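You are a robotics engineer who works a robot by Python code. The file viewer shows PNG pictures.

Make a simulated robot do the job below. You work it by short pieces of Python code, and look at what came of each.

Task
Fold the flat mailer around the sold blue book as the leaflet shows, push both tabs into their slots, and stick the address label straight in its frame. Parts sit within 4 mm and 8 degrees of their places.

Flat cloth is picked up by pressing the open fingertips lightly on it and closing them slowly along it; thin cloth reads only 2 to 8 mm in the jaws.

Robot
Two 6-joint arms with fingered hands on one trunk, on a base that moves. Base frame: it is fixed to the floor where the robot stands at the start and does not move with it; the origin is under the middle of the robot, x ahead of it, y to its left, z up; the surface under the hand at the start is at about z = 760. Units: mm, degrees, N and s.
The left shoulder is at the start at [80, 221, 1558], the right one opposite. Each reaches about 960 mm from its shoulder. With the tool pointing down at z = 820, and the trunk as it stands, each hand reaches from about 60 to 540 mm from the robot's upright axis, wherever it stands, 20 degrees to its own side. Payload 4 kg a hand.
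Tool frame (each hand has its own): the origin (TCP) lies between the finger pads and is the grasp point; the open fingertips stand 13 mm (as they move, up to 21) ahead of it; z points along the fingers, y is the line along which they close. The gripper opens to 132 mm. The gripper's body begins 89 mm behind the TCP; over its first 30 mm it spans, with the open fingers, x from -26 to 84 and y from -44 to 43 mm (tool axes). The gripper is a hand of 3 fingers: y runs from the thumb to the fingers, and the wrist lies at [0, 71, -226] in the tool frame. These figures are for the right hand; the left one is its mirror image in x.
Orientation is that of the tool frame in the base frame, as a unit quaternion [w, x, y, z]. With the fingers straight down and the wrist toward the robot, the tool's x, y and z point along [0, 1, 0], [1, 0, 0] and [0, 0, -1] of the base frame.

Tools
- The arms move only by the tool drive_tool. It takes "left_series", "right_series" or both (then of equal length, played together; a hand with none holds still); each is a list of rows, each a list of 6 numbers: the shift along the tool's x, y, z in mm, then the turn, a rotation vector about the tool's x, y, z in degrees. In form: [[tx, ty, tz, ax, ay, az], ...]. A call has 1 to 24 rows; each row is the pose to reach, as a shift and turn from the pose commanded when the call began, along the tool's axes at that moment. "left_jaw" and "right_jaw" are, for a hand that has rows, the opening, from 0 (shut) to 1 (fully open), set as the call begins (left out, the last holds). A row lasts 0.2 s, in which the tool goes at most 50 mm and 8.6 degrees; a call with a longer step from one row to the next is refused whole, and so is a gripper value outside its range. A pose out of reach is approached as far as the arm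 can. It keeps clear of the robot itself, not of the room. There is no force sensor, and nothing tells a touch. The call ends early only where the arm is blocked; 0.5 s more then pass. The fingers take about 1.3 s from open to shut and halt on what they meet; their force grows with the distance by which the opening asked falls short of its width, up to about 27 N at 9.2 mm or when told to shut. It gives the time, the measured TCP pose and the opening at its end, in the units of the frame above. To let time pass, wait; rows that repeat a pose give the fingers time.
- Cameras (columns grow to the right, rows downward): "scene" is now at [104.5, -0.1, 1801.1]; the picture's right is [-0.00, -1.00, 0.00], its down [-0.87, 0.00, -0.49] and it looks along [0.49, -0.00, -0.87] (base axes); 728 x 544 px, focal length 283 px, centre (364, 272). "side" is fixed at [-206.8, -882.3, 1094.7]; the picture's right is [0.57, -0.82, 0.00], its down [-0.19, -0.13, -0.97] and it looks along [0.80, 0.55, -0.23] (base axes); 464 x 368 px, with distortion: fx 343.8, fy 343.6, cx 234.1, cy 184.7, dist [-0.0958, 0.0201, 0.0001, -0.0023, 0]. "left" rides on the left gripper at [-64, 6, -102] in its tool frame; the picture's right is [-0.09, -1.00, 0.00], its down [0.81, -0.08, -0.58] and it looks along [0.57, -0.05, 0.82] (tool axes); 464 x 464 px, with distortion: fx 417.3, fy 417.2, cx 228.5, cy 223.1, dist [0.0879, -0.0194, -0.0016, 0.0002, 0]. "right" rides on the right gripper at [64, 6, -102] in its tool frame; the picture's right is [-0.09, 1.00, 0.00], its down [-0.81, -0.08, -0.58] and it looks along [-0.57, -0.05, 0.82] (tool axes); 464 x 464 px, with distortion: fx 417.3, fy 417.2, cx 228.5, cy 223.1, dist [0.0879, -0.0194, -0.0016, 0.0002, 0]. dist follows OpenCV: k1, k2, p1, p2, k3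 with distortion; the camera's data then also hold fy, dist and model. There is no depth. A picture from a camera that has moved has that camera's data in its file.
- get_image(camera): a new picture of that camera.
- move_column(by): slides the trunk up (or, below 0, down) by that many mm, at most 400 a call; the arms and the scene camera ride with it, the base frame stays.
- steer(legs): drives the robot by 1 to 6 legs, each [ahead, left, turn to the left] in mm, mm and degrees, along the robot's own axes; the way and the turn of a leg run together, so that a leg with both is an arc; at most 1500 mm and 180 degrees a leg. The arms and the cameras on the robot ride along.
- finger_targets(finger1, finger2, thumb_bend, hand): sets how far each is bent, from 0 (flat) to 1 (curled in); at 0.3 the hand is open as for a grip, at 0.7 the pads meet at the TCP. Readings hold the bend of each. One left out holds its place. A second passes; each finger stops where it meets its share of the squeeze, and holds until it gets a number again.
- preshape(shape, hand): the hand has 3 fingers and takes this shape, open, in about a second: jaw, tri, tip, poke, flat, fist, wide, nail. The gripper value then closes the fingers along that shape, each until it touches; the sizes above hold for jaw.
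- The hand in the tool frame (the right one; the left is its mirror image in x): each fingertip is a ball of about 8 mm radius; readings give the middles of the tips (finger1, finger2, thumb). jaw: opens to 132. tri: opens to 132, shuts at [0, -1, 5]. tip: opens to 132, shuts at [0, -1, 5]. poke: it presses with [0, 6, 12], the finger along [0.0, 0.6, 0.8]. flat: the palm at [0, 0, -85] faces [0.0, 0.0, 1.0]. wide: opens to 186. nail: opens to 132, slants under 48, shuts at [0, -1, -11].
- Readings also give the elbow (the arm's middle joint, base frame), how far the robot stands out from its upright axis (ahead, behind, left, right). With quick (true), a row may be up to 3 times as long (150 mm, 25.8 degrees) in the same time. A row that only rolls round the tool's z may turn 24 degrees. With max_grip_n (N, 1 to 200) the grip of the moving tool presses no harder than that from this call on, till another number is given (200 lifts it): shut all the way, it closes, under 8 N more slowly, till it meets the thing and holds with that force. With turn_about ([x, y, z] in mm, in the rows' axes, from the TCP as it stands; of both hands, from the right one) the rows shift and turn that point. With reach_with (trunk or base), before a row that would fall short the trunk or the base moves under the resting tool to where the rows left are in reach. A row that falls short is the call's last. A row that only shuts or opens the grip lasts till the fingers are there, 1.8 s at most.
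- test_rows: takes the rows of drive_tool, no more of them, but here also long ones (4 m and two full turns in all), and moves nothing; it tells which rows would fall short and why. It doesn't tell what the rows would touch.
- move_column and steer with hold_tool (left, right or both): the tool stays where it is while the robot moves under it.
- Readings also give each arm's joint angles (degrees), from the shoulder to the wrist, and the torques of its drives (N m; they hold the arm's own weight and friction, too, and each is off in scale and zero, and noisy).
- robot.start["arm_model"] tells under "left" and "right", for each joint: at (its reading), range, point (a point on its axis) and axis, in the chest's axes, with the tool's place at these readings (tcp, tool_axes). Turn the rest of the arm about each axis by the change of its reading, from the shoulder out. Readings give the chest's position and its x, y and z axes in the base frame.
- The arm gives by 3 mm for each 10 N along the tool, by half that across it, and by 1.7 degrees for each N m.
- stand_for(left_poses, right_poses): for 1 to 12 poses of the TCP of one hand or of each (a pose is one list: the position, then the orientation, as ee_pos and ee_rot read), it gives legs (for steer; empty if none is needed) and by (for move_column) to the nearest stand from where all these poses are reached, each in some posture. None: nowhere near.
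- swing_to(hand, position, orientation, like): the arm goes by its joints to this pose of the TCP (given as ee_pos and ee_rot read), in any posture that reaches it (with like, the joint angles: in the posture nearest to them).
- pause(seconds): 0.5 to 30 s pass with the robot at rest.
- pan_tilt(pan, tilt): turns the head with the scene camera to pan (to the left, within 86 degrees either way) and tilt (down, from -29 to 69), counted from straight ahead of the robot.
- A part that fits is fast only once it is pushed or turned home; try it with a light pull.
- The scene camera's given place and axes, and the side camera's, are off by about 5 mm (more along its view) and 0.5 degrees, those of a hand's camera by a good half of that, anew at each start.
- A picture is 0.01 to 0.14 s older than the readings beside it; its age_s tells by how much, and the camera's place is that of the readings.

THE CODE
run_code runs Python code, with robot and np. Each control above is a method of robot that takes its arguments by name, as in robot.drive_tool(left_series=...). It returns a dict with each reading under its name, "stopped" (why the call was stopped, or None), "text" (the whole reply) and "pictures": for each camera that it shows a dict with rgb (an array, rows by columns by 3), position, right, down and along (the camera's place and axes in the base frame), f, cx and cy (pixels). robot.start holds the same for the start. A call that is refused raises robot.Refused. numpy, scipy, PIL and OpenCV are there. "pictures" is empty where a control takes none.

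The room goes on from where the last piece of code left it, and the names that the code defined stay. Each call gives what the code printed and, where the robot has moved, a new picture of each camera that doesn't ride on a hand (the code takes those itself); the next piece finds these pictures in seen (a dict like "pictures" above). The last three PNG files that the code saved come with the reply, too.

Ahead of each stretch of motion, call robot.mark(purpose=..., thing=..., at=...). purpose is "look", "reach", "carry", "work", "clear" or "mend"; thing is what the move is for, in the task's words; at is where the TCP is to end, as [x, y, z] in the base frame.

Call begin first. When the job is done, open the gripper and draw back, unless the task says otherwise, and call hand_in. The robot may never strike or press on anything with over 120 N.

Request:
begin()

```text
The code runs in /workdir/runs/start0.
time_s: 0.0
left_ee_pos: [600.5, 220.3, 941.3]
left_ee_rot: [-0.001, 0.707, 0.707, -0.001]
left_grip_width: 131.9
left_shape: jaw
left_bend: [0.3, 0.3, 0.3]
left_fingertips: [[-12.0, 73.5, 4.9], [12.2, 74.1, 4.9], [0.1, -75.0, 3.7]]
left_joint angles: [0.0, 38.8, 0.0, 37.1, 0.0, -115.8, 0.0]
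left_joint torques: [2.14, 19.81, 1.87, 5.33, 0.19, -0.35, 0.21]
left_elbow: [342.7, 222.5, 1290.2]
right_ee_pos: [601.2, -221.5, 942.8]
right_ee_rot: [-0.001, 0.707, 0.707, -0.001]
right_grip_width: 132.1
right_shape: jaw
right_bend: [0.3, 0.3, 0.3]
right_fingertips: [[12.4, 73.7, 4.8], [-11.9, 74.2, 4.7], [-0.3, -74.6, 3.8]]
right_joint angles: [0.0, 38.8, 0.0, 37.3, 0.0, -115.9, 0.0]
right_joint torques: [0.06, 19.9, 0.1, 6.33, 0.05, -0.56, 0.09]
right_elbow: [341.2, -220.8, 1289.7]
trunk travel left (down, up): [-811.0, 29.0]
robot x, y, heading: [0.0, -3.2, -0.1]
stands out: [726.0, 290.0, 293.0, 293.0]
chest position: [4.8, -0.7, 1559.3]
chest axes: [[1.0, 0.0, -0.0036], [0.0, 1.0, 0.0], [0.0036, 0.0, 1.0]]
head pan, tilt: [-0.1, 60.3]
at 0 s; pictures: scene, side
```

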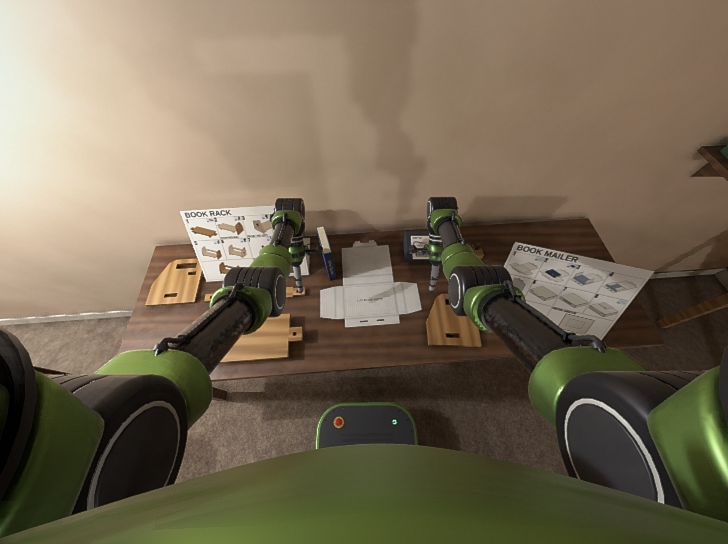

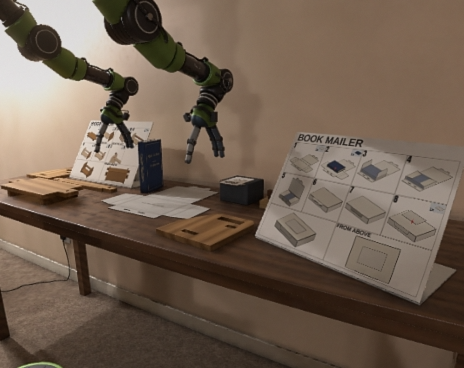

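```python
from PIL import Image
import cv2, json
def save(p, name, crop=None, s=1):
    im = Image.fromarray(p['rgb'])
    if crop: im = im.crop(crop)
    if s!=1: im = im.resize((int(im.width*s), int(im.height*s)), Image.LANCZOS)
    im.save(name)
print(robot.start.keys())
print(robot.start['arm_model'])
P={}
for c in ['scene','side','left','right']:
    r=robot.get_image(camera=c)
    P[c]=r['pictures'][c]
    print(c,{k:v for k,v in P[c].items() if k!='rgb'})
save(P['scene'],'a.png',(280,190,500,360),5)
save(P['left'],'b.png',None,2)
save(P['right'],'c.png',None,2)
```

```text
dict_keys(['stopped', 'text', 'time_s', 'left_ee_pos', 'left_ee_rot', 'left_grip_width', 'left_shape', 'left_bend', 'left_fingertips', 'left_joint angles', 'left_joint torques', 'left_elbow', 'right_ee_pos', 'right_ee_rot', 'right_grip_width', 'right_shape', 'right_bend', 'right_fingertips', 'right_joint angles', 'right_joint torques', 'right_elbow', 'trunk travel left (down, up)', 'robot x, y, heading', 'stands out', 'chest position', 'chest axes', 'head pan, tilt', 'pictures', 'arm_model'])
{'left': {'at': [0.0, 38.79, 0.0, 37.15, 0.0, -115.8, 0.0], 'range': [[-107.0, 107.0], [-66.0, 124.0], [0.0, 0.0], [2.0, 147.0], [-164.0, 164.0], [-115.0, 115.0], [-172.0, 172.0]], 'point': [[74.0, 220.8, 104.0], [74.4, 220.8, 0.4], [145.2, 220.8, -87.0], [339.9, 220.8, -267.1], [437.1, 220.8, -330.2], [662.9, 220.9, -385.9], [618.2, 220.9, -439.7]], 'axis': [[-0.0036, 0.0, 1.0], [0.0, -1.0, 0.0], [0.0, 0.0, 0.0], [0.0, -1.0, 0.0], [-0.9709, 0.0, 0.2394], [0.0001, -1.0, 0.0001], [0.6382, 0.0001, 0.7699]], 'slides': [False, False, False, False, False, False, False], 'tcp': [593.5, 220.8, -611.9], 'tool_axes': [[-0.0001, 1.0, 0.0], [1.0, 0.0001, 0.006], [0.006, 0.0, -1.0]]}, 'right': {'at': [0.0, 38.77, 0.0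, 37.32, 0.0, -115.95, 0.0], 'range': [[-107.0, 107.0], [-66.0, 124.0], [0.0, 0.0], [2.0, 147.0], [-164.0, 164.0], [-115.0, 115.0], [-172.0, 172.0]], 'point': [[74.0, -220.8, 104.0], [74.4, -220.8, 0.4], [145.2, -220.8, -87.1], [339.8, -220.8, -267.3], [437.1, -220.8, -330.1], [663.0, -220.8, -385.2], [618.3, -220.8, -439.1]], 'axis': [[0.0036, 0.0, -1.0], [0.0, -1.0, 0.0], [0.0, 0.0, 0.0], [0.0, -1.0, 0.0], [0.9715, 0.0, -0.2371], [0.0, -1.0, 0.0001], [-0.6382, -0.0001, -0.7699]], 'slides': [False, False, False, False, False, False, False], 'tcp': [593.7, -220.9, -611.2], 'tool_axes': [[0.0, 1.0, -0.0001], [1.0, 0.0, 0.006], [0.006, -0.0001, -1.0]]}}
scene {'position': array([ 1.0450e+02, -1.0000e-01,  1.8011e+03]), 'right': array([-0.0013, -1.    ,  0.    ]), 'down': array([-0.8706,  0.0011, -0.492 ]), 'along': array([ 4.919e-01, -6.000e-04, -8.706e-01]), 'f': 283.1, 'cx': 364.0, 'cy': 272.0, 'age_s': 0.093}
side {'position': array([-206.8, -882.3, 1094.7]), 'right': array([ 0.5659, -0.8245,  0.    ]), 'down': array([-0.1862, -0.1278, -0.9742]), 'along': array([ 0.8032,  0.5512, -0.2259]), 'f': 343.8, 'cx': 234.1, 'cy': 184.7, 'fy': 343.6, 'dist': array([-0.0958,  0.0201,  0.0001, -0.0023,  0.    ]), 'model': 'radial', 'age_s': 0.068}
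left {'position': array([ 605.3,  157.2, 1042.6]), 'right': array([-0.9958, -0.0921,  0.001 ]), 'down': array([-0.0748,  0.8146,  0.5752]), 'along': array([-0.0539,  0.5727, -0.818 ]), 'f': 417.3, 'cx': 228.5, 'cy': 223.1, 'fy': 417.2, 'dist': array([ 0.0879, -0.0194, -0.0016,  0.0002,  0.    ]), 'model': 'radial', 'age_s': 0.072}
right {'position': array([ 607.3, -157.7, 1044.7]), 'right': array([ 0.9956, -0.0941, -0.0012]), 'down': array([-0.0762, -0.8141,  0.5758]), 'along': array([-0.0551, -0.5731, -0.8176]), 'f': 417.3, 'cx': 228.5, 'cy': 223.1, 'fy': 417.2, 'dist': array([ 0.0879, -0.0194, -0.0016,  0.0002,  0.    ]), 'model': 'radial', 'age_s': 0.081}
at 0 s; pictures: a.png, b.png, c.png
```

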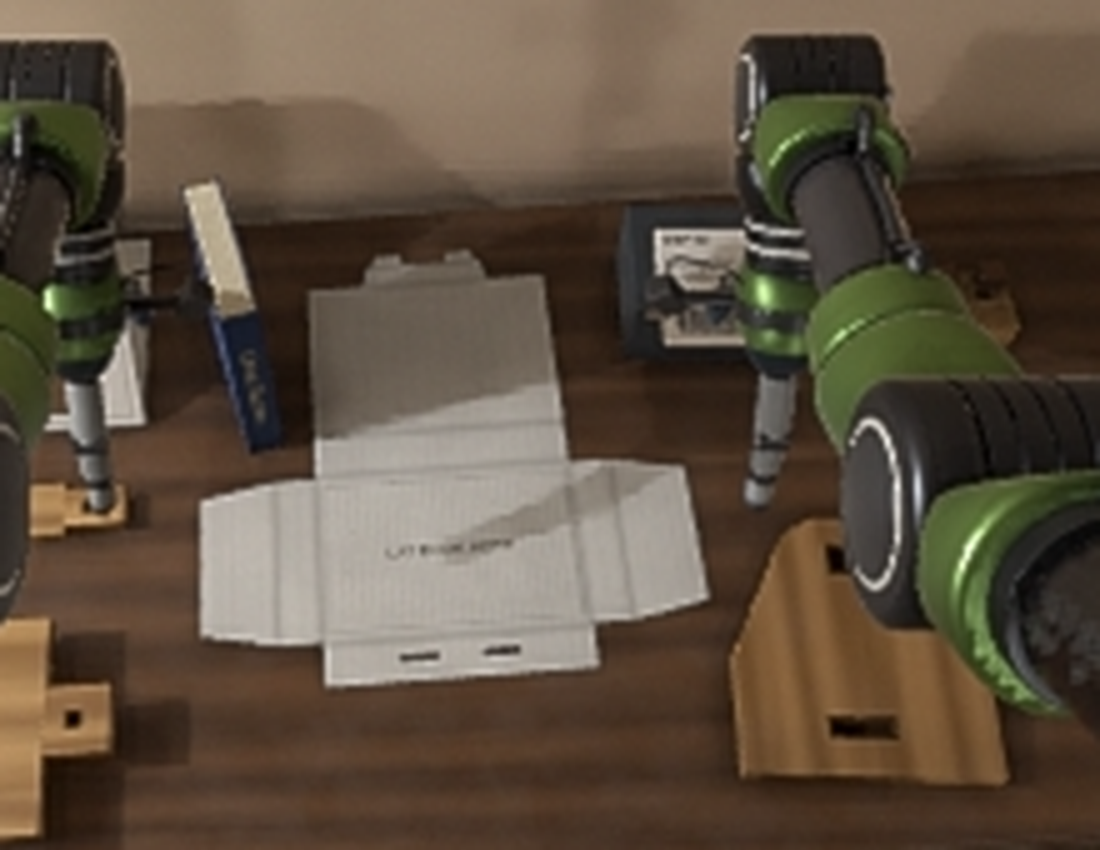

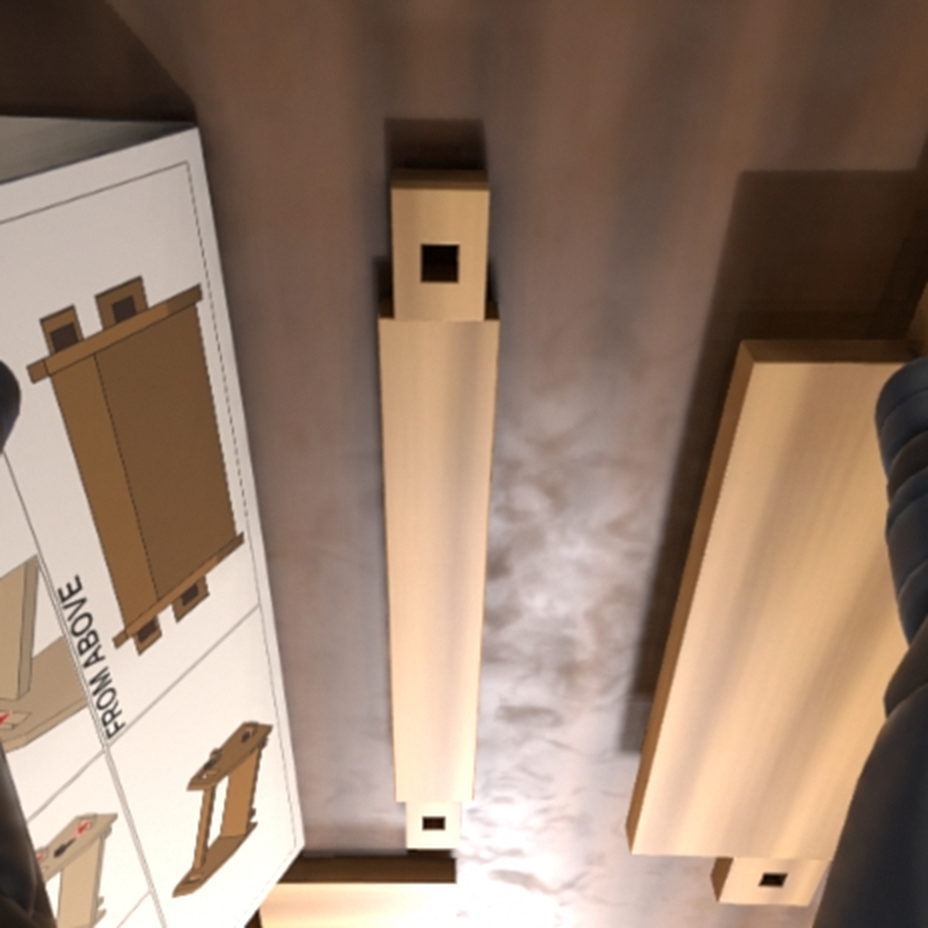

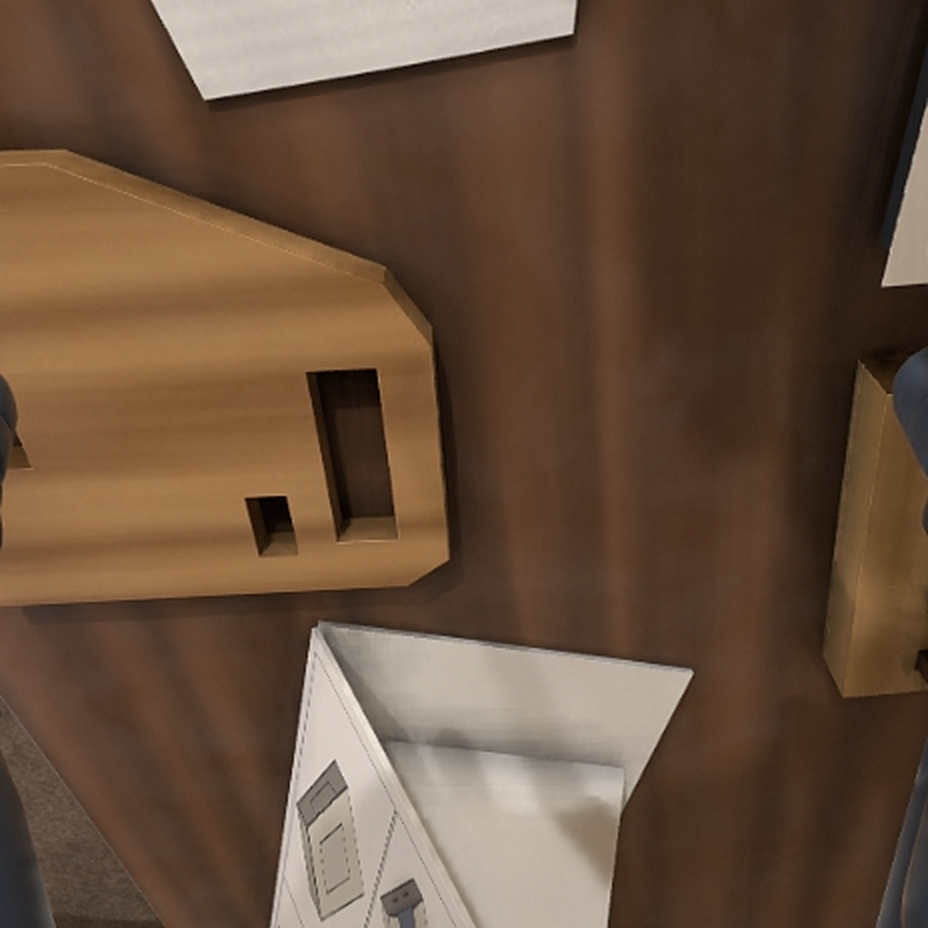

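```python
save(P['side'],'a.png',(250,120,464,310),6)
save(P['scene'],'b.png',(490,230,670,350),7)
save(P['side'],'c.png',(90,120,280,260),6)
```

```text
at 0 s; pictures: a.png, b.png, c.png
```

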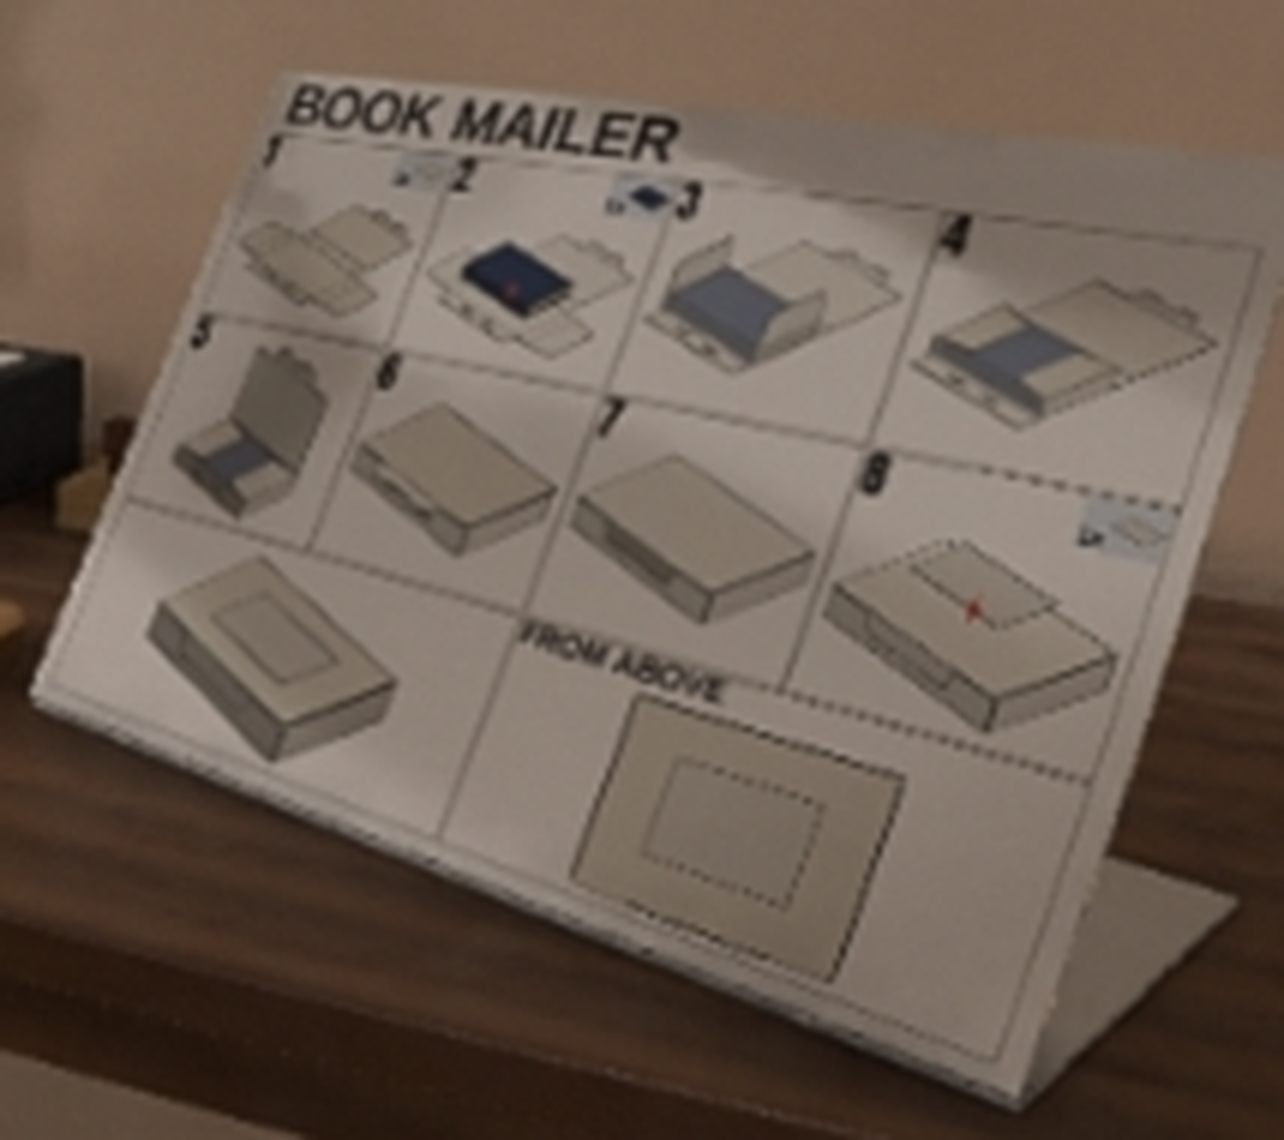

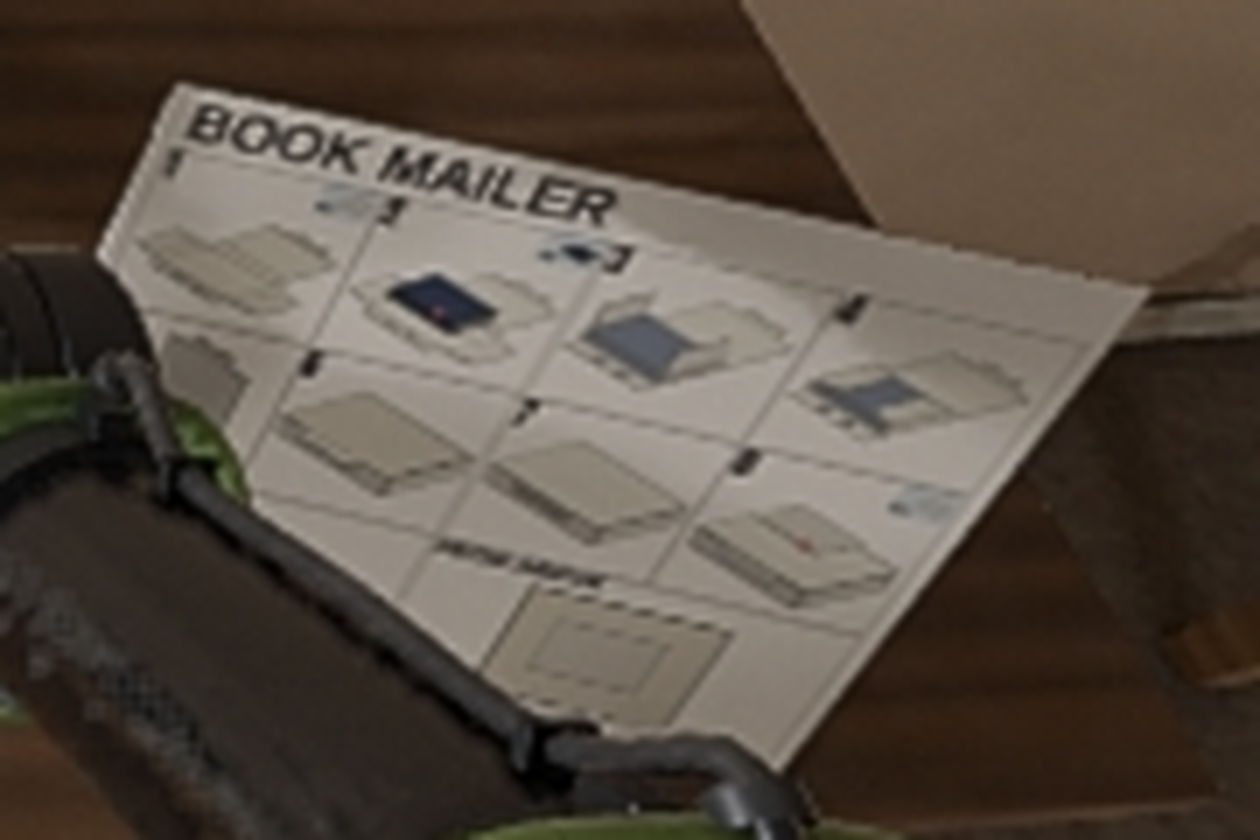

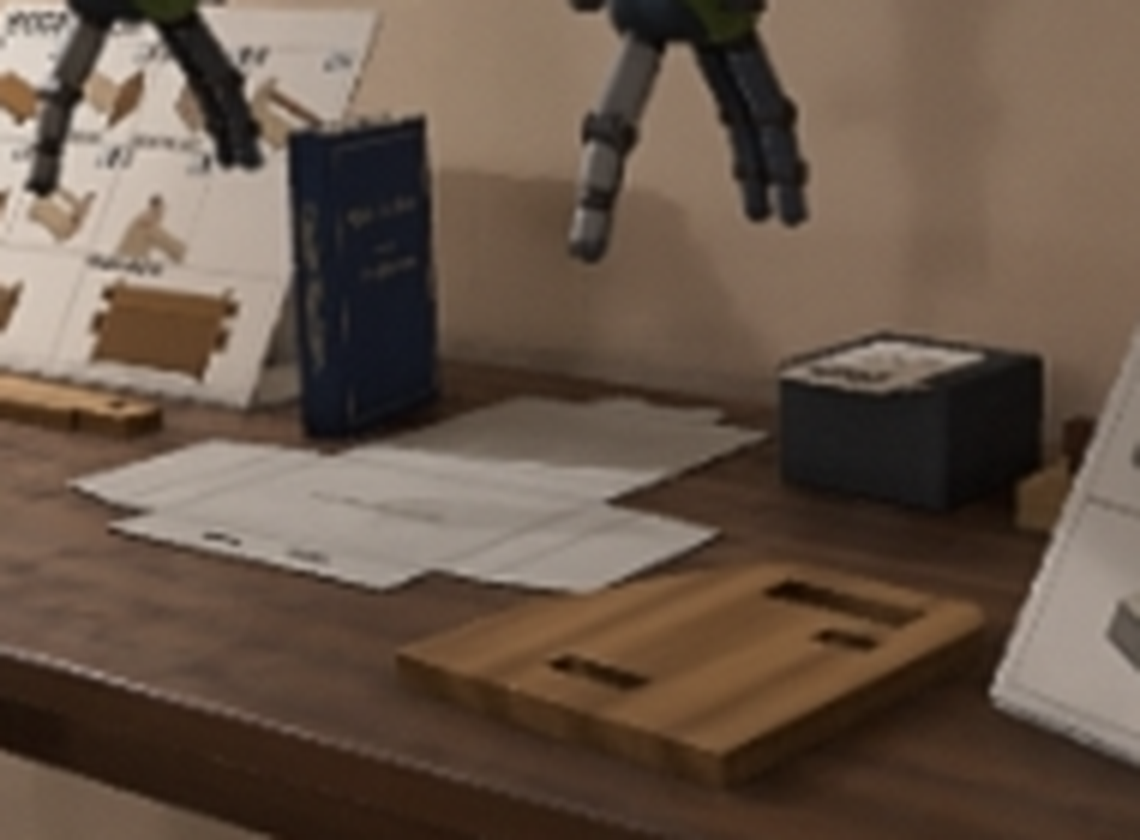

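```python
from scipy.spatial.transform import Rotation as Rot
def ray(p,u,v):
    if 'dist' in p:
        K=np.array([[p['f'],0,p['cx']],[0,p.get('fy',p['f']),p['cy']],[0,0,1]])
        x,y=cv2.undistortPoints(np.array([[[u,v]]],float),K,np.array(p['dist']))[0,0]
    else:
        x,y=(u-p['cx'])/p['f'],(v-p['cy'])/p['f']
    d=p['along']+x*p['right']+y*p['down']
    return np.array(p['position'],float), d/np.linalg.norm(d)
def hit(p,u,v,z=760):
    o,d=ray(p,u,v); return o+d*(z-o[2])/d[2]
def proj(p,X):
    X=np.atleast_2d(np.array(X,float))-p['position']
    c=np.stack([X@p['right'],X@p['down'],X@p['along']],1)
    K=np.array([[p['f'],0,p['cx']],[0,p.get('fy',p['f']),p['cy']],[0,0,1]])
    d=np.array(p['dist']) if 'dist' in p else np.zeros(5)
    return cv2.projectPoints(c,np.zeros(3),np.zeros(3),K,d)[0][:,0]
def tri(obs):
    A=np.zeros((3,3));b=np.zeros(3)
    for p,u,v in obs:
        o,d=ray(p,u,v);M=np.eye(3)-np.outer(d,d);A+=M;b+=M@o
    X=np.linalg.solve(A,b)
    return X,[round(float(np.linalg.norm(np.cross(X-ray(p,u,v)[0],ray(p,u,v)[1]))),1) for p,u,v in obs]
np.set_printoptions(precision=1,suppress=True,linewidth=150)
def sc(u,v): return (P['scene'],280+u/5-0.5,190+v/5-0.5)
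def sd(u,v): return (P['side'],90+u/6-0.5,120+v/6-0.5)
pts={'frontL':((326,686),(108,527)),'frontR':((600,666),(388,588)),'wingL near':((201,636),(68,484)),'wingL far':((202,504),(215,440)),'wingR near':((709,597),(590,592)),'wingR far':((684,466),(720,535)),'lidR':((543,275),(768,436)),'lidL':((309,292),(516,398)),
'book spine bot R':((280,446),(340,436)),'book spine top R':((257,311),(328,135)),'book far top R':((218,179),(425,117)),'box near left top':((622,330),(779,378))}
for k,(a,b) in pts.items():
    print(k,tri([sc(*a),sd(*b)]),hit(*sc(*a)),hit(*sd(*b)))
print(hit(P['right'],102,49.5),hit(P['right'],287,17))
def ortho(p,x0,x1,y0,y1,z,s):
    xs=np.arange(x1,x0,-1/s);ys=np.arange(y1,y0,-1/s)
    Y,X=np.meshgrid(ys,xs)
    uv=proj(p,np.stack([X.ravel(),Y.ravel(),np.full(X.size,z)],1)).reshape(*X.shape,2).astype(np.float32)
    im=cv2.remap(p['rgb'],uv[...,0],uv[...,1],cv2.INTER_CUBIC)
    return im
def grid(im,x0,x1,y0,y1,s,step=50):
    im=im.copy()
    for x in range(int(np.ceil(x0/step))*step,int(x1),step):
        v=int((x1-x)*s); cv2.line(im,(0,v),(12,v),(0,255,0),1); cv2.putText(im,str(x),(14,v+4),0,0.4,(0,255,0))
    for y in range(int(np.ceil(y0/step))*step,int(y1),step):
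        u=int((y1-y)*s); cv2.line(im,(u,0),(u,12),(0,255,0),1); cv2.putText(im,str(y),(u-12,24),0,0.4,(0,255,0))
    return im
ims=[robot.get_image(camera='scene')['pictures']['scene']['rgb'].astype(float) for i in range(8)]
S0=dict(P['scene']);S0['rgb']=np.mean(ims,0).astype(np.uint8)
Image.fromarray(grid(ortho(S0,300,950,-450,350,760,1.6),300,950,-450,350,1.6)).save('a.png')
```

```text
frontL (array([448.8,  73.6, 767.7]), [2.4, 2.4]) [453.6  73.  760. ] [460.9  95.5 760. ]
frontR (array([ 464.2, -134.2,  768.4]), [2.4, 2.4]) [ 469.2 -136.7  760. ] [ 477.8 -115.7  760. ]
wingL near (array([489.5, 170.8, 767.2]), [1.8, 1.8]) [493.9 171.2 760. ] [502.4 193.5 760. ]
wingL far (array([602.3, 177.7, 769.1]), [0.6, 0.6]) [607.3 179.  760. ] [624.  207.1 760. ]
wingR near (array([ 518.8, -221.6,  768.9]), [3.8, 3.8]) [ 525.7 -226.   760. ] [ 532.3 -204.7  760. ]
wingR far (array([ 633.8, -212.6,  768.1]), [4.0, 4.0]) [ 641.6 -217.1  760. ] [ 647.  -197.5  760. ]
lidR (array([ 822. , -104.1,  769.2]), [5.5, 5.5]) [ 833.8 -108.7  760. ] [838.8 -85.4 760. ]
lidL (array([804. , 101.5, 769.9]), [5.0, 5.0]) [815.7  99.8 760. ] [824.5 127.9 760. ]
book spine bot R (array([654.4, 117.5, 769.8]), [1.2, 1.2]) [660.8 118.  760. ] [678.4 147.2 760. ]
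book spine top R (array([659.2, 117.5, 962.7]), [1.8, 1.8]) [795.6 144.8 760. ] [1973.9 1641.5  760. ]
book far top R (array([777. , 153.8, 962.8]), [2.5, 2.5]) [942.9 189.4 760. ] [2264.  1727.9  760. ]
box near left top (array([ 736.7, -167.1,  826.1]), [4.3, 4.3]) [ 775.3 -175.2  760. ] [981.8  12.8 760. ]
[ 520.8 -215.7  760. ] [ 638.  -207.8  760. ]
at 0 s; pictures: a.png
```

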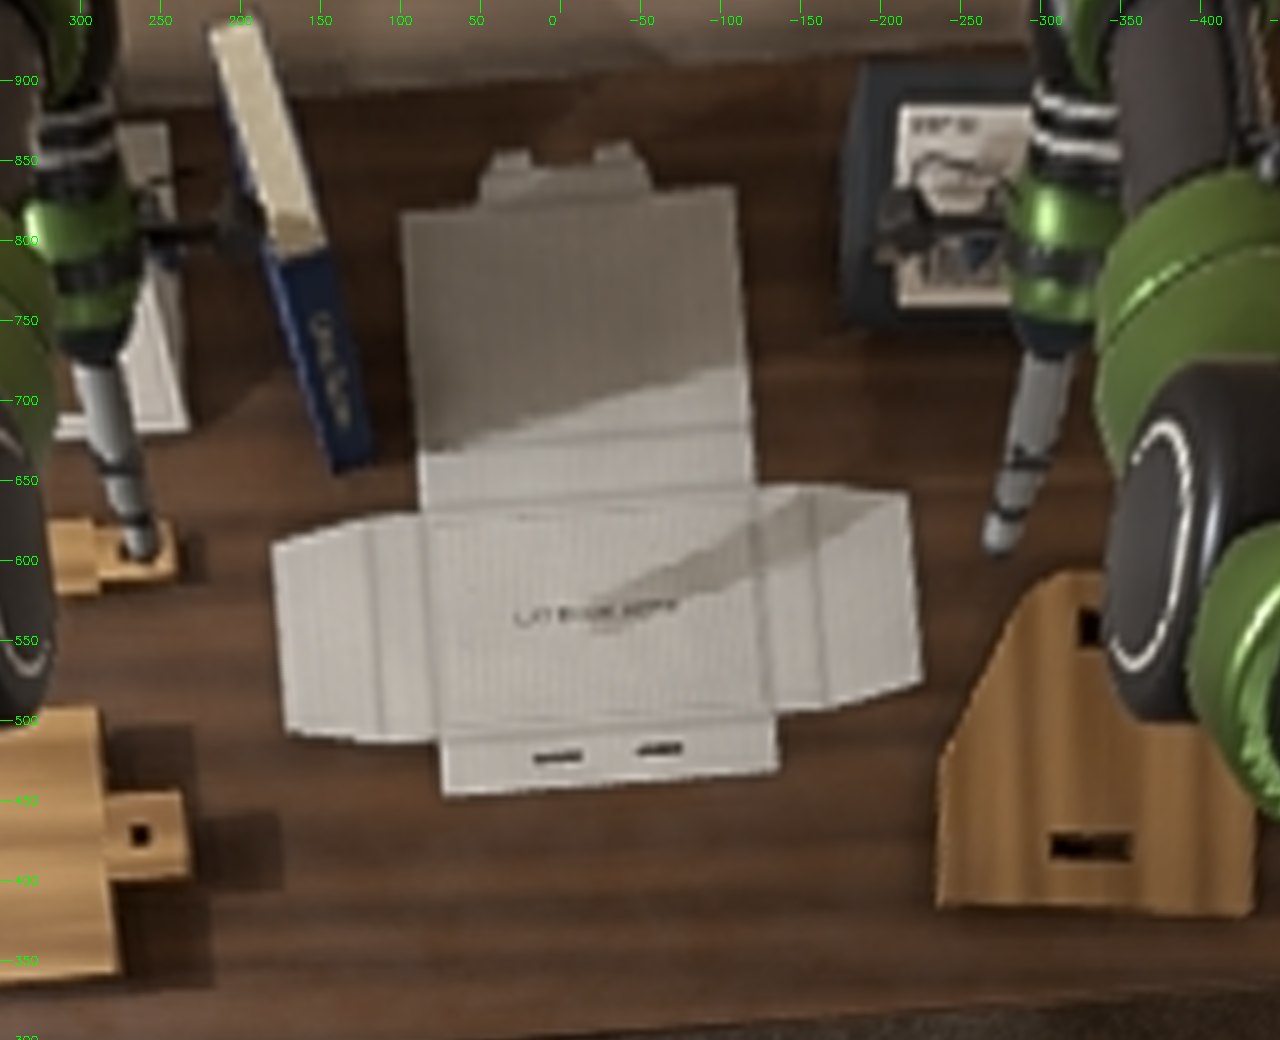

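```python
def avg(cam,n=8):
    ps=[robot.get_image(camera=cam)['pictures'][cam] for i in range(n)]
    p=dict(ps[-1]);p['rgb']=np.mean([q['rgb'].astype(float) for q in ps],0).round().astype(np.uint8);return p
D0=avg('side',16)
src=np.float32([[280,72],[1400,170],[1020,1105],[30,700]])/6+np.float32([250,120])
dst=np.float32([[0,0],[1680,0],[1680,1200],[0,1200]])
H=cv2.getPerspectiveTransform(src,dst)
w=cv2.warpPerspective(D0['rgb'],H,(1680,1200),flags=cv2.INTER_LANCZOS4).astype(float)
w=w+1.0*(w-cv2.GaussianBlur(w,(0,0),8))
Image.fromarray(np.clip(w*1.5,0,255).astype(np.uint8)).save('a.png')
q=dict(D0);q['rgb']=np.clip(255*(D0['rgb']/255.)**0.6,0,255).astype(np.uint8)
save(q,'b.png',(170,165,280,225),12)
save(q,'c.png',(95,180,215,225),12)
print(robot.get_image(camera='side')['time_s'] if 'time_s' in robot.get_image(camera='side') else robot.get_image(camera='side').keys())
```

```text
dict_keys(['stopped', 'text', 'taken', 'pictures'])
at 0 s; pictures: a.png, b.png, c.png
```

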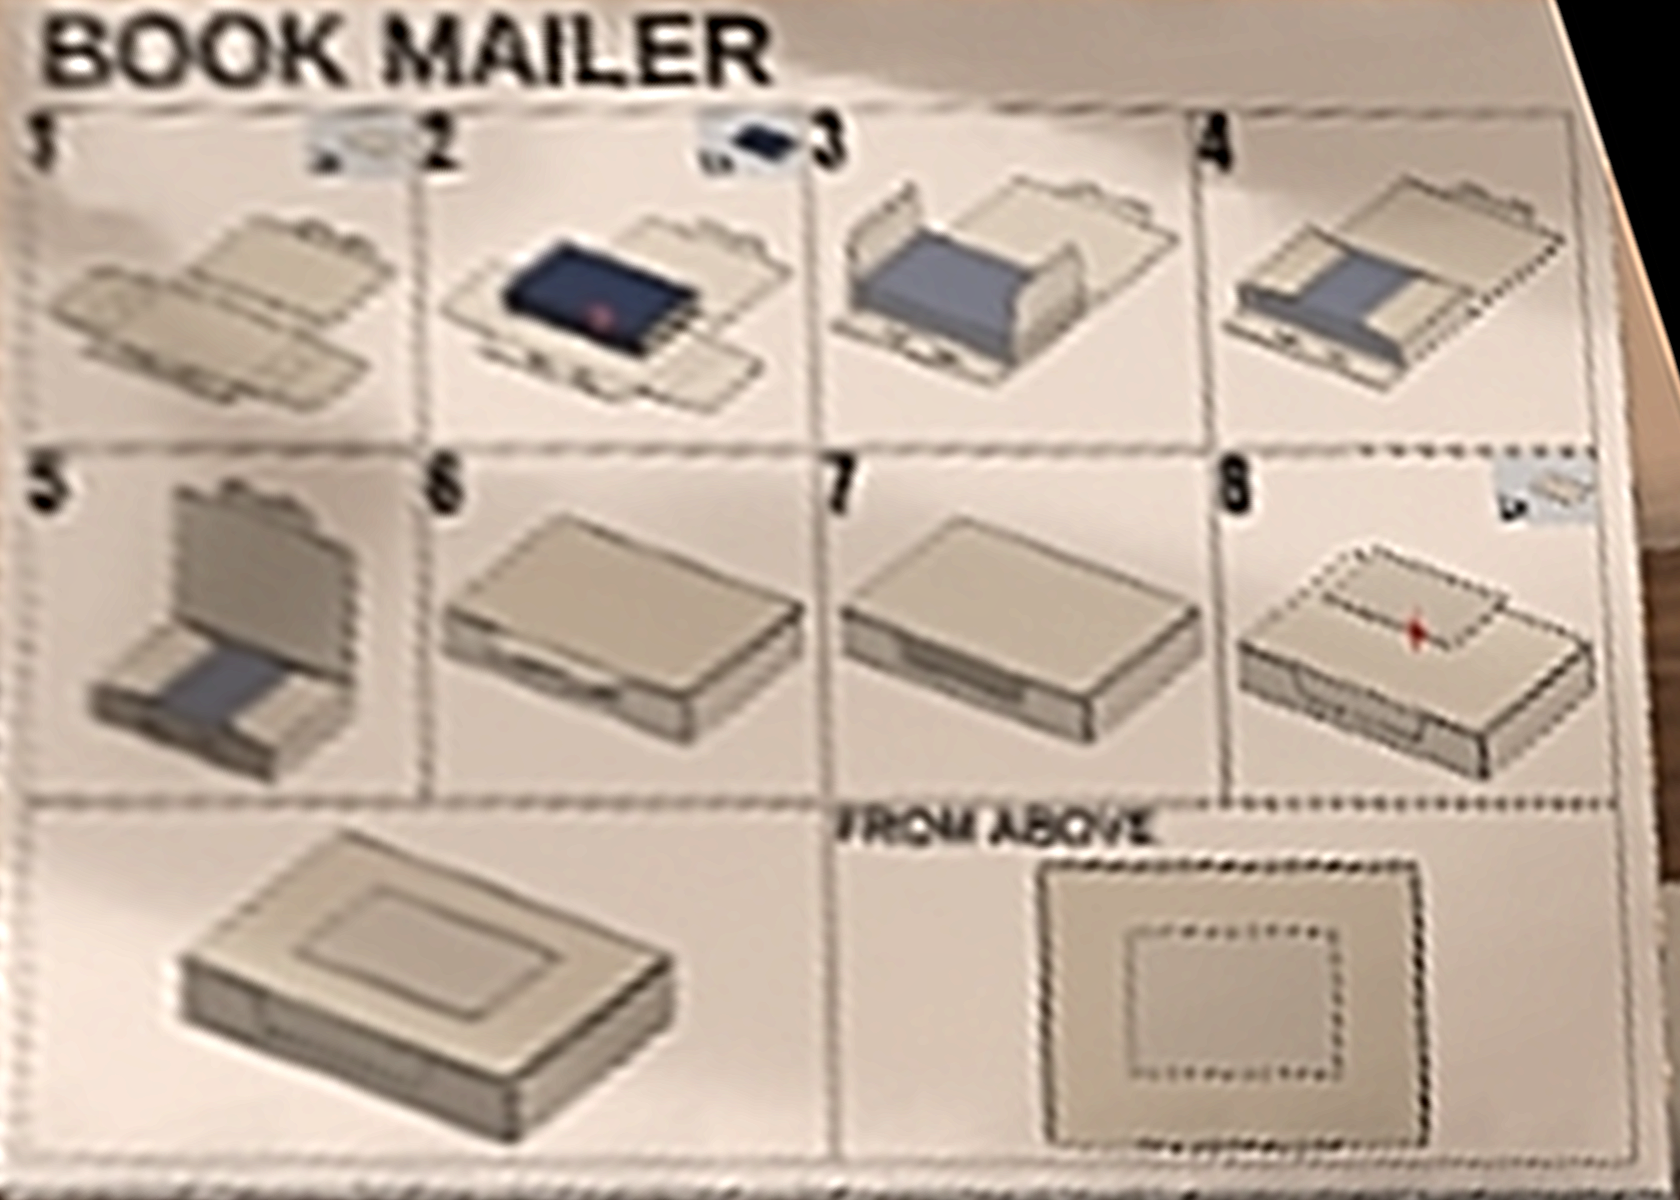

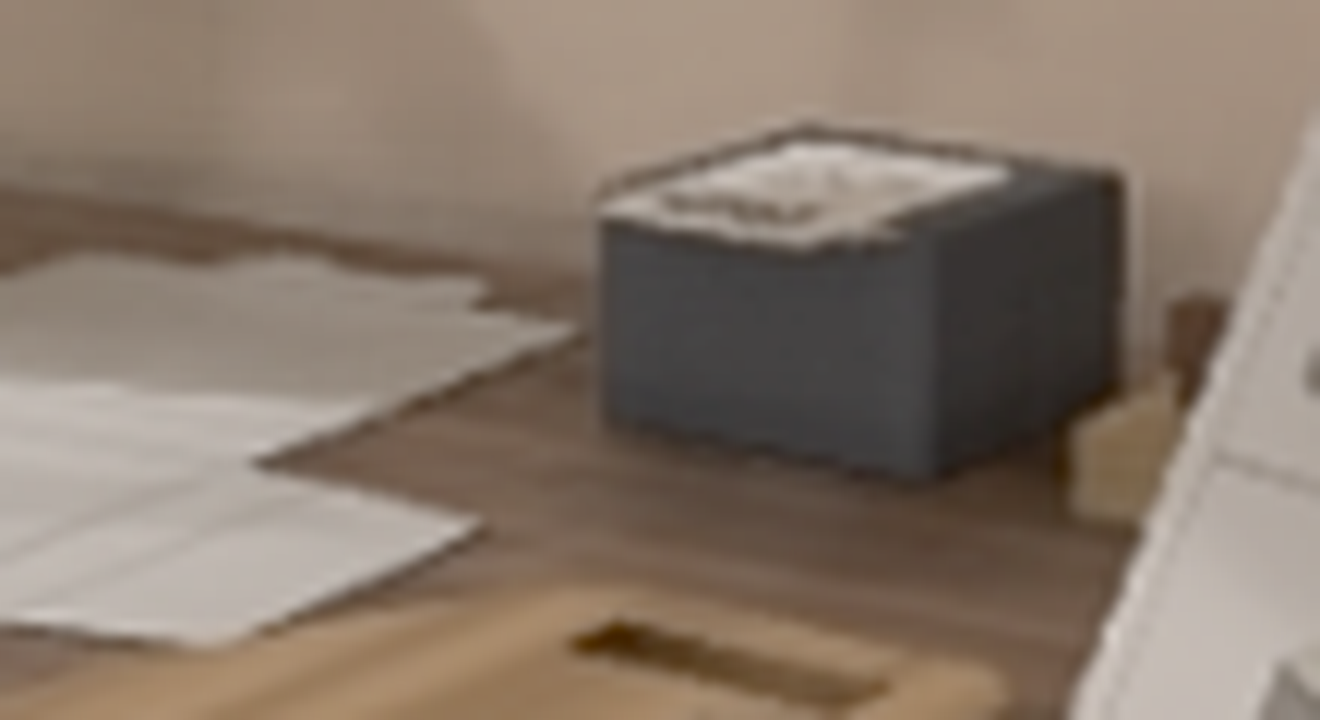

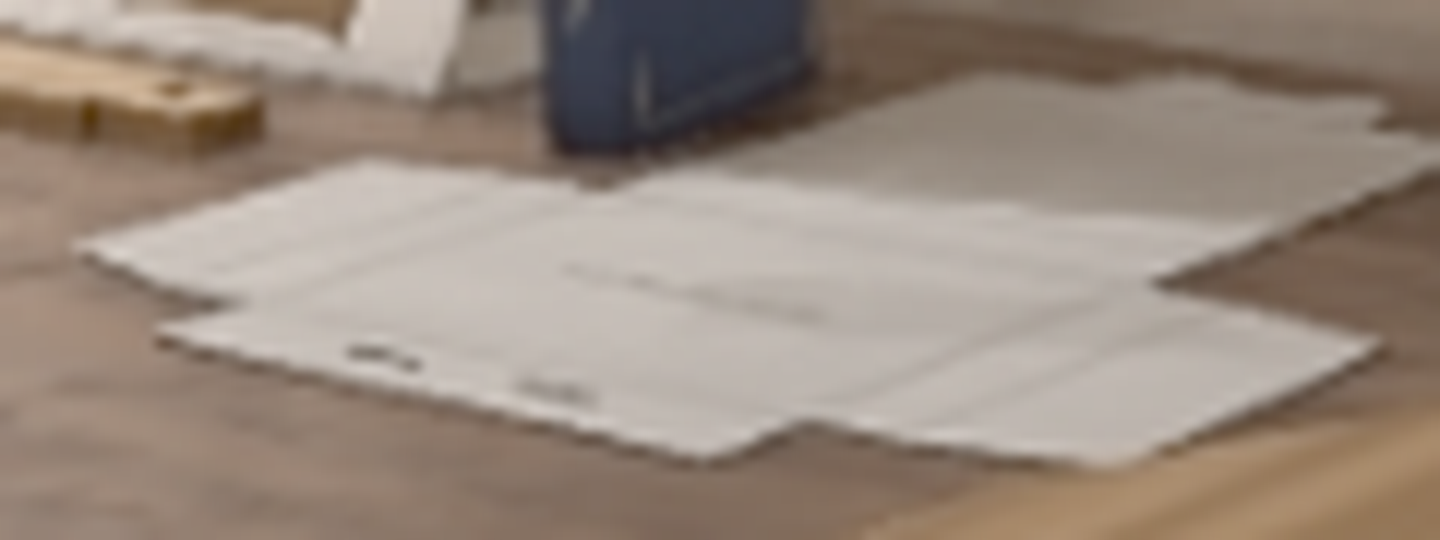

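```python
from scipy.optimize import least_squares
AM=robot.start['arm_model']
JI=[0,1,3,4,5,6]
def rotm(ax,deg):
    ax=np.array(ax,float);ax/=np.linalg.norm(ax);a=np.radians(deg)
    K=np.array([[0,-ax[2],ax[1]],[ax[2],0,-ax[0]],[-ax[1],ax[0],0]])
    return np.eye(3)+np.sin(a)*K+(1-np.cos(a))*K@K
def fk_chest(h,q):
    m=AM[h];R=np.eye(3);t=np.zeros(3);pts=[]
    for k,j in enumerate(JI):
        p=np.array(m['point'][j]);pts.append(R@p+t)
        Rj=rotm(m['axis'][j],q[k]-m['at'][j])
        t=R@(p-Rj@p)+t;R=R@Rj
    return R@np.array(m['tcp'])+t, R@np.array(m['tool_axes']).T, pts
CH=np.array([4.8,-0.7,1559.3]);CR=np.array(robot.start['chest axes']).T
def fk(h,q,ch=None):
    ch=CH if ch is None else np.array(ch)
    p,R,pts=fk_chest(h,q);return CR@p+ch+[0,0,-5],CR@R,[CR@x+ch for x in pts]
LO=np.array([-107,-66,2,-164,-115,-172.]);HI=np.array([107,124,147,164,115,172.])
def ik(h,p,R,q0,ch=None):
    def f(q):
        pp,RR,_=fk(h,q,ch);return np.r_[pp-p,Rot.from_matrix(RR@R.T).as_rotvec()*200]
    s=least_squares(f,np.clip(q0,LO+.1,HI-.1),bounds=(LO,HI),max_nfev=60)
    return s.x,np.linalg.norm(s.fun)
def ikall(h,p,R,ch=None):
    out=[]
    for j5 in (-120,-40,40,120):
      for j6 in (-70,70):
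        for j7 in (-110,0,110):
            q,e=ik(h,np.array(p,float),R,np.array([0,30,50,j5,j6,j7.]),ch)
            if e<1 and not any(np.abs(q-o).max()<2 for o in out): out.append(q)
    return out
def frame(z,y):
    z=np.array(z,float);z/=np.linalg.norm(z);y=np.array(y,float);y=y-z*(y@z);y/=np.linalg.norm(y)
    return np.stack([np.cross(y,z),y,z],1)
def q2R(q): return Rot.from_quat([q[1],q[2],q[3],q[0]]).as_matrix()
def R2q(R): q=Rot.from_matrix(R).as_quat();return [float(q[3]),float(q[0]),float(q[1]),float(q[2])]
def jq(r,h): return np.array(r[h+'_joint angles'])[JI]
print(fk('right',jq(robot.start,'right'))[:2])
a=np.radians(17);bd=np.array([np.cos(a),np.sin(a),0]);bn=np.array([-np.sin(a),np.cos(a),0])
a=np.radians(4.5);mx=np.array([np.cos(a),np.sin(a),0]);my=np.array([-np.sin(a),np.cos(a),0])
for ch in ([5,0,1560],[5,0,1360],[105,0,1360],[105,0,1260],[105,0,1460]):
    print('chest',ch)
    for s in (1,-1):
        print(' s',s,'grasp',ikall('right',[714,148,862],frame(bn,s*bd),ch),'\n    place',ikall('right',[565,-22,782],frame([0,0,-1],s*mx),ch))
```

```text
Traceback (most recent call last):
  File "code5", line 31
    q,e=ik(h,np.array(p,float),R,np.array([0,30,50,j5,j6,j7.]),ch)
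                                                            ^
SyntaxError: invalid syntax
at 0 s; pictures: none, as the robot has not moved
```

```python
from scipy.optimize import least_squares
AM=robot.start['arm_model']
JI=[0,1,3,4,5,6]
def rotm(ax,deg):
    ax=np.array(ax,float);ax=ax/np.linalg.norm(ax);a=np.radians(deg)
    K=np.array([[0,-ax[2],ax[1]],[ax[2],0,-ax[0]],[-ax[1],ax[0],0]])
    return np.eye(3)+np.sin(a)*K+(1-np.cos(a))*K@K
def fk_chest(h,q):
    m=AM[h];R=np.eye(3);t=np.zeros(3);pts=[]
    for k,j in enumerate(JI):
        p=np.array(m['point'][j]);pts.append(R@p+t)
        Rj=rotm(m['axis'][j],q[k]-m['at'][j])
        t=R@(p-Rj@p)+t;R=R@Rj
    return R@np.array(m['tcp'])+t, R@np.array(m['tool_axes']).T, pts
CH=np.array([4.8,-0.7,1559.3]);CR=np.array(robot.start['chest axes']).T
def fk(h,q,ch=None):
    ch=CH if ch is None else np.array(ch)
    p,R,pts=fk_chest(h,q)
    return CR@p+ch, CR@R, [CR@x+ch for x in pts]
LO=np.array([-107,-66,2,-164,-115,-172.0]);HI=np.array([107,124,147,164,115,172.0])
def ik(h,p,R,q0,ch=None):
    def f(q):
        pp,RR,_=fk(h,q,ch);return np.r_[pp-p,Rot.from_matrix(RR@R.T).as_rotvec()*200]
    s=least_squares(f,np.clip(q0,LO+.1,HI-.1),bounds=(LO,HI),max_nfev=40)
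    return s.x,np.linalg.norm(s.fun)
def ikall(h,p,R,ch=None):
    out=[]
    for j5 in (-110,0,110):
        for j6 in (-70,70):
            for j7 in (-100,100):
                q,e=ik(h,np.array(p,float),R,np.array([0,30,50,j5,j6,j7],float),ch)
                if e<1 and not any(np.abs(q-o).max()<2 for o in out): out.append(q)
    return out
def frame(z,y):
    z=np.array(z,float);z=z/np.linalg.norm(z);y=np.array(y,float);y=y-z*(y@z);y=y/np.linalg.norm(y)
    return np.stack([np.cross(y,z),y,z],1)
def q2R(q): return Rot.from_quat([q[1],q[2],q[3],q[0]]).as_matrix()
def R2q(R):
    q=Rot.from_matrix(R).as_quat();return [float(q[3]),float(q[0]),float(q[1]),float(q[2])]
def jq(r,h): return np.array(r[h+'_joint angles'])[JI]
print(fk('right',jq(robot.start,'right'))[:2])
a=np.radians(17);bd=np.array([np.cos(a),np.sin(a),0]);bn=np.array([-np.sin(a),np.cos(a),0])
a=np.radians(4.5);mx=np.array([np.cos(a),np.sin(a),0]);my=np.array([-np.sin(a),np.cos(a),0])
for ch in ([5,0,1560],[5,0,1360],[105,0,1360],[105,0,1260],[105,0,1460]):
    print('chest',ch)
    for s in (1,-1):
        print(' s',s,'grasp',ikall('right',[714,148,862],frame(bn,s*bd),ch),'\n    place',ikall('right',[565,-22,782],frame([0,0,-1],s*mx),ch))
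```

```text
(array([ 596.7, -221.6,  946.1]), array([[-0.,  1.,  0.],
       [ 1.,  0., -0.],
       [-0.,  0., -1.]]))
chest [5, 0, 1560]
 s 1 grasp [] 
    place []
 s -1 grasp [] 
    place [array([ -24.9,   28.6,   23.2,  -44.4,  -18.7, -121.2]), array([-25. ,  38.7,   2. , 101.1,  13.2,  94.6]), array([-25. ,  38.7,   2. , -78.9, -13.3, -85.5]), array([-25. ,  28.6,  23.2, 135.6,  18.7,  58.8])]
chest [5, 0, 1360]
 s 1 grasp [] 
    place []
 s -1 grasp [] 
    place [array([ -24.9,   11.8,   85.6,  -15. ,  -60.2, -156.5])]
chest [105, 0, 1360]
 s 1 grasp [] 
    place []
 s -1 grasp [] 
    place [array([ -31.5,   -1.8,  102. ,  -18.8,  -64.7, -150.4]), array([-31.5,  -1.8, 102. , 161.2,  64.7,  29.6])]
chest [105, 0, 1260]
 s 1 grasp [] 
    place []
 s -1 grasp [array([-13.9,  29.4,  51.8, -83.4,  53.6, -11. ]), array([-14. ,  29.4,  51.8,  96.6, -53.6, 169. ])] 
    place [array([ -31.5,    1.5,  115.5,  -17.2,  -80.6, -155.8]), array([-31.5,   1.5, 115.5, 162.8,  80.6,  24.2])]
chest [105, 0, 1460]
 s 1 grasp [] 
    place [array([ -24.1,   22.3,   53.7,   13.7, -113.7,   20.9])]
 s -1 grasp [] 
    place [array([ -31.5,   -0.5,   83.9,  -22.8,  -48.9, -143.2]), array([-31.5,  -0.5,  83.9, 157.2,  48.9,  36.8])]
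at 0 s; pictures: none, as the robot has not moved
```

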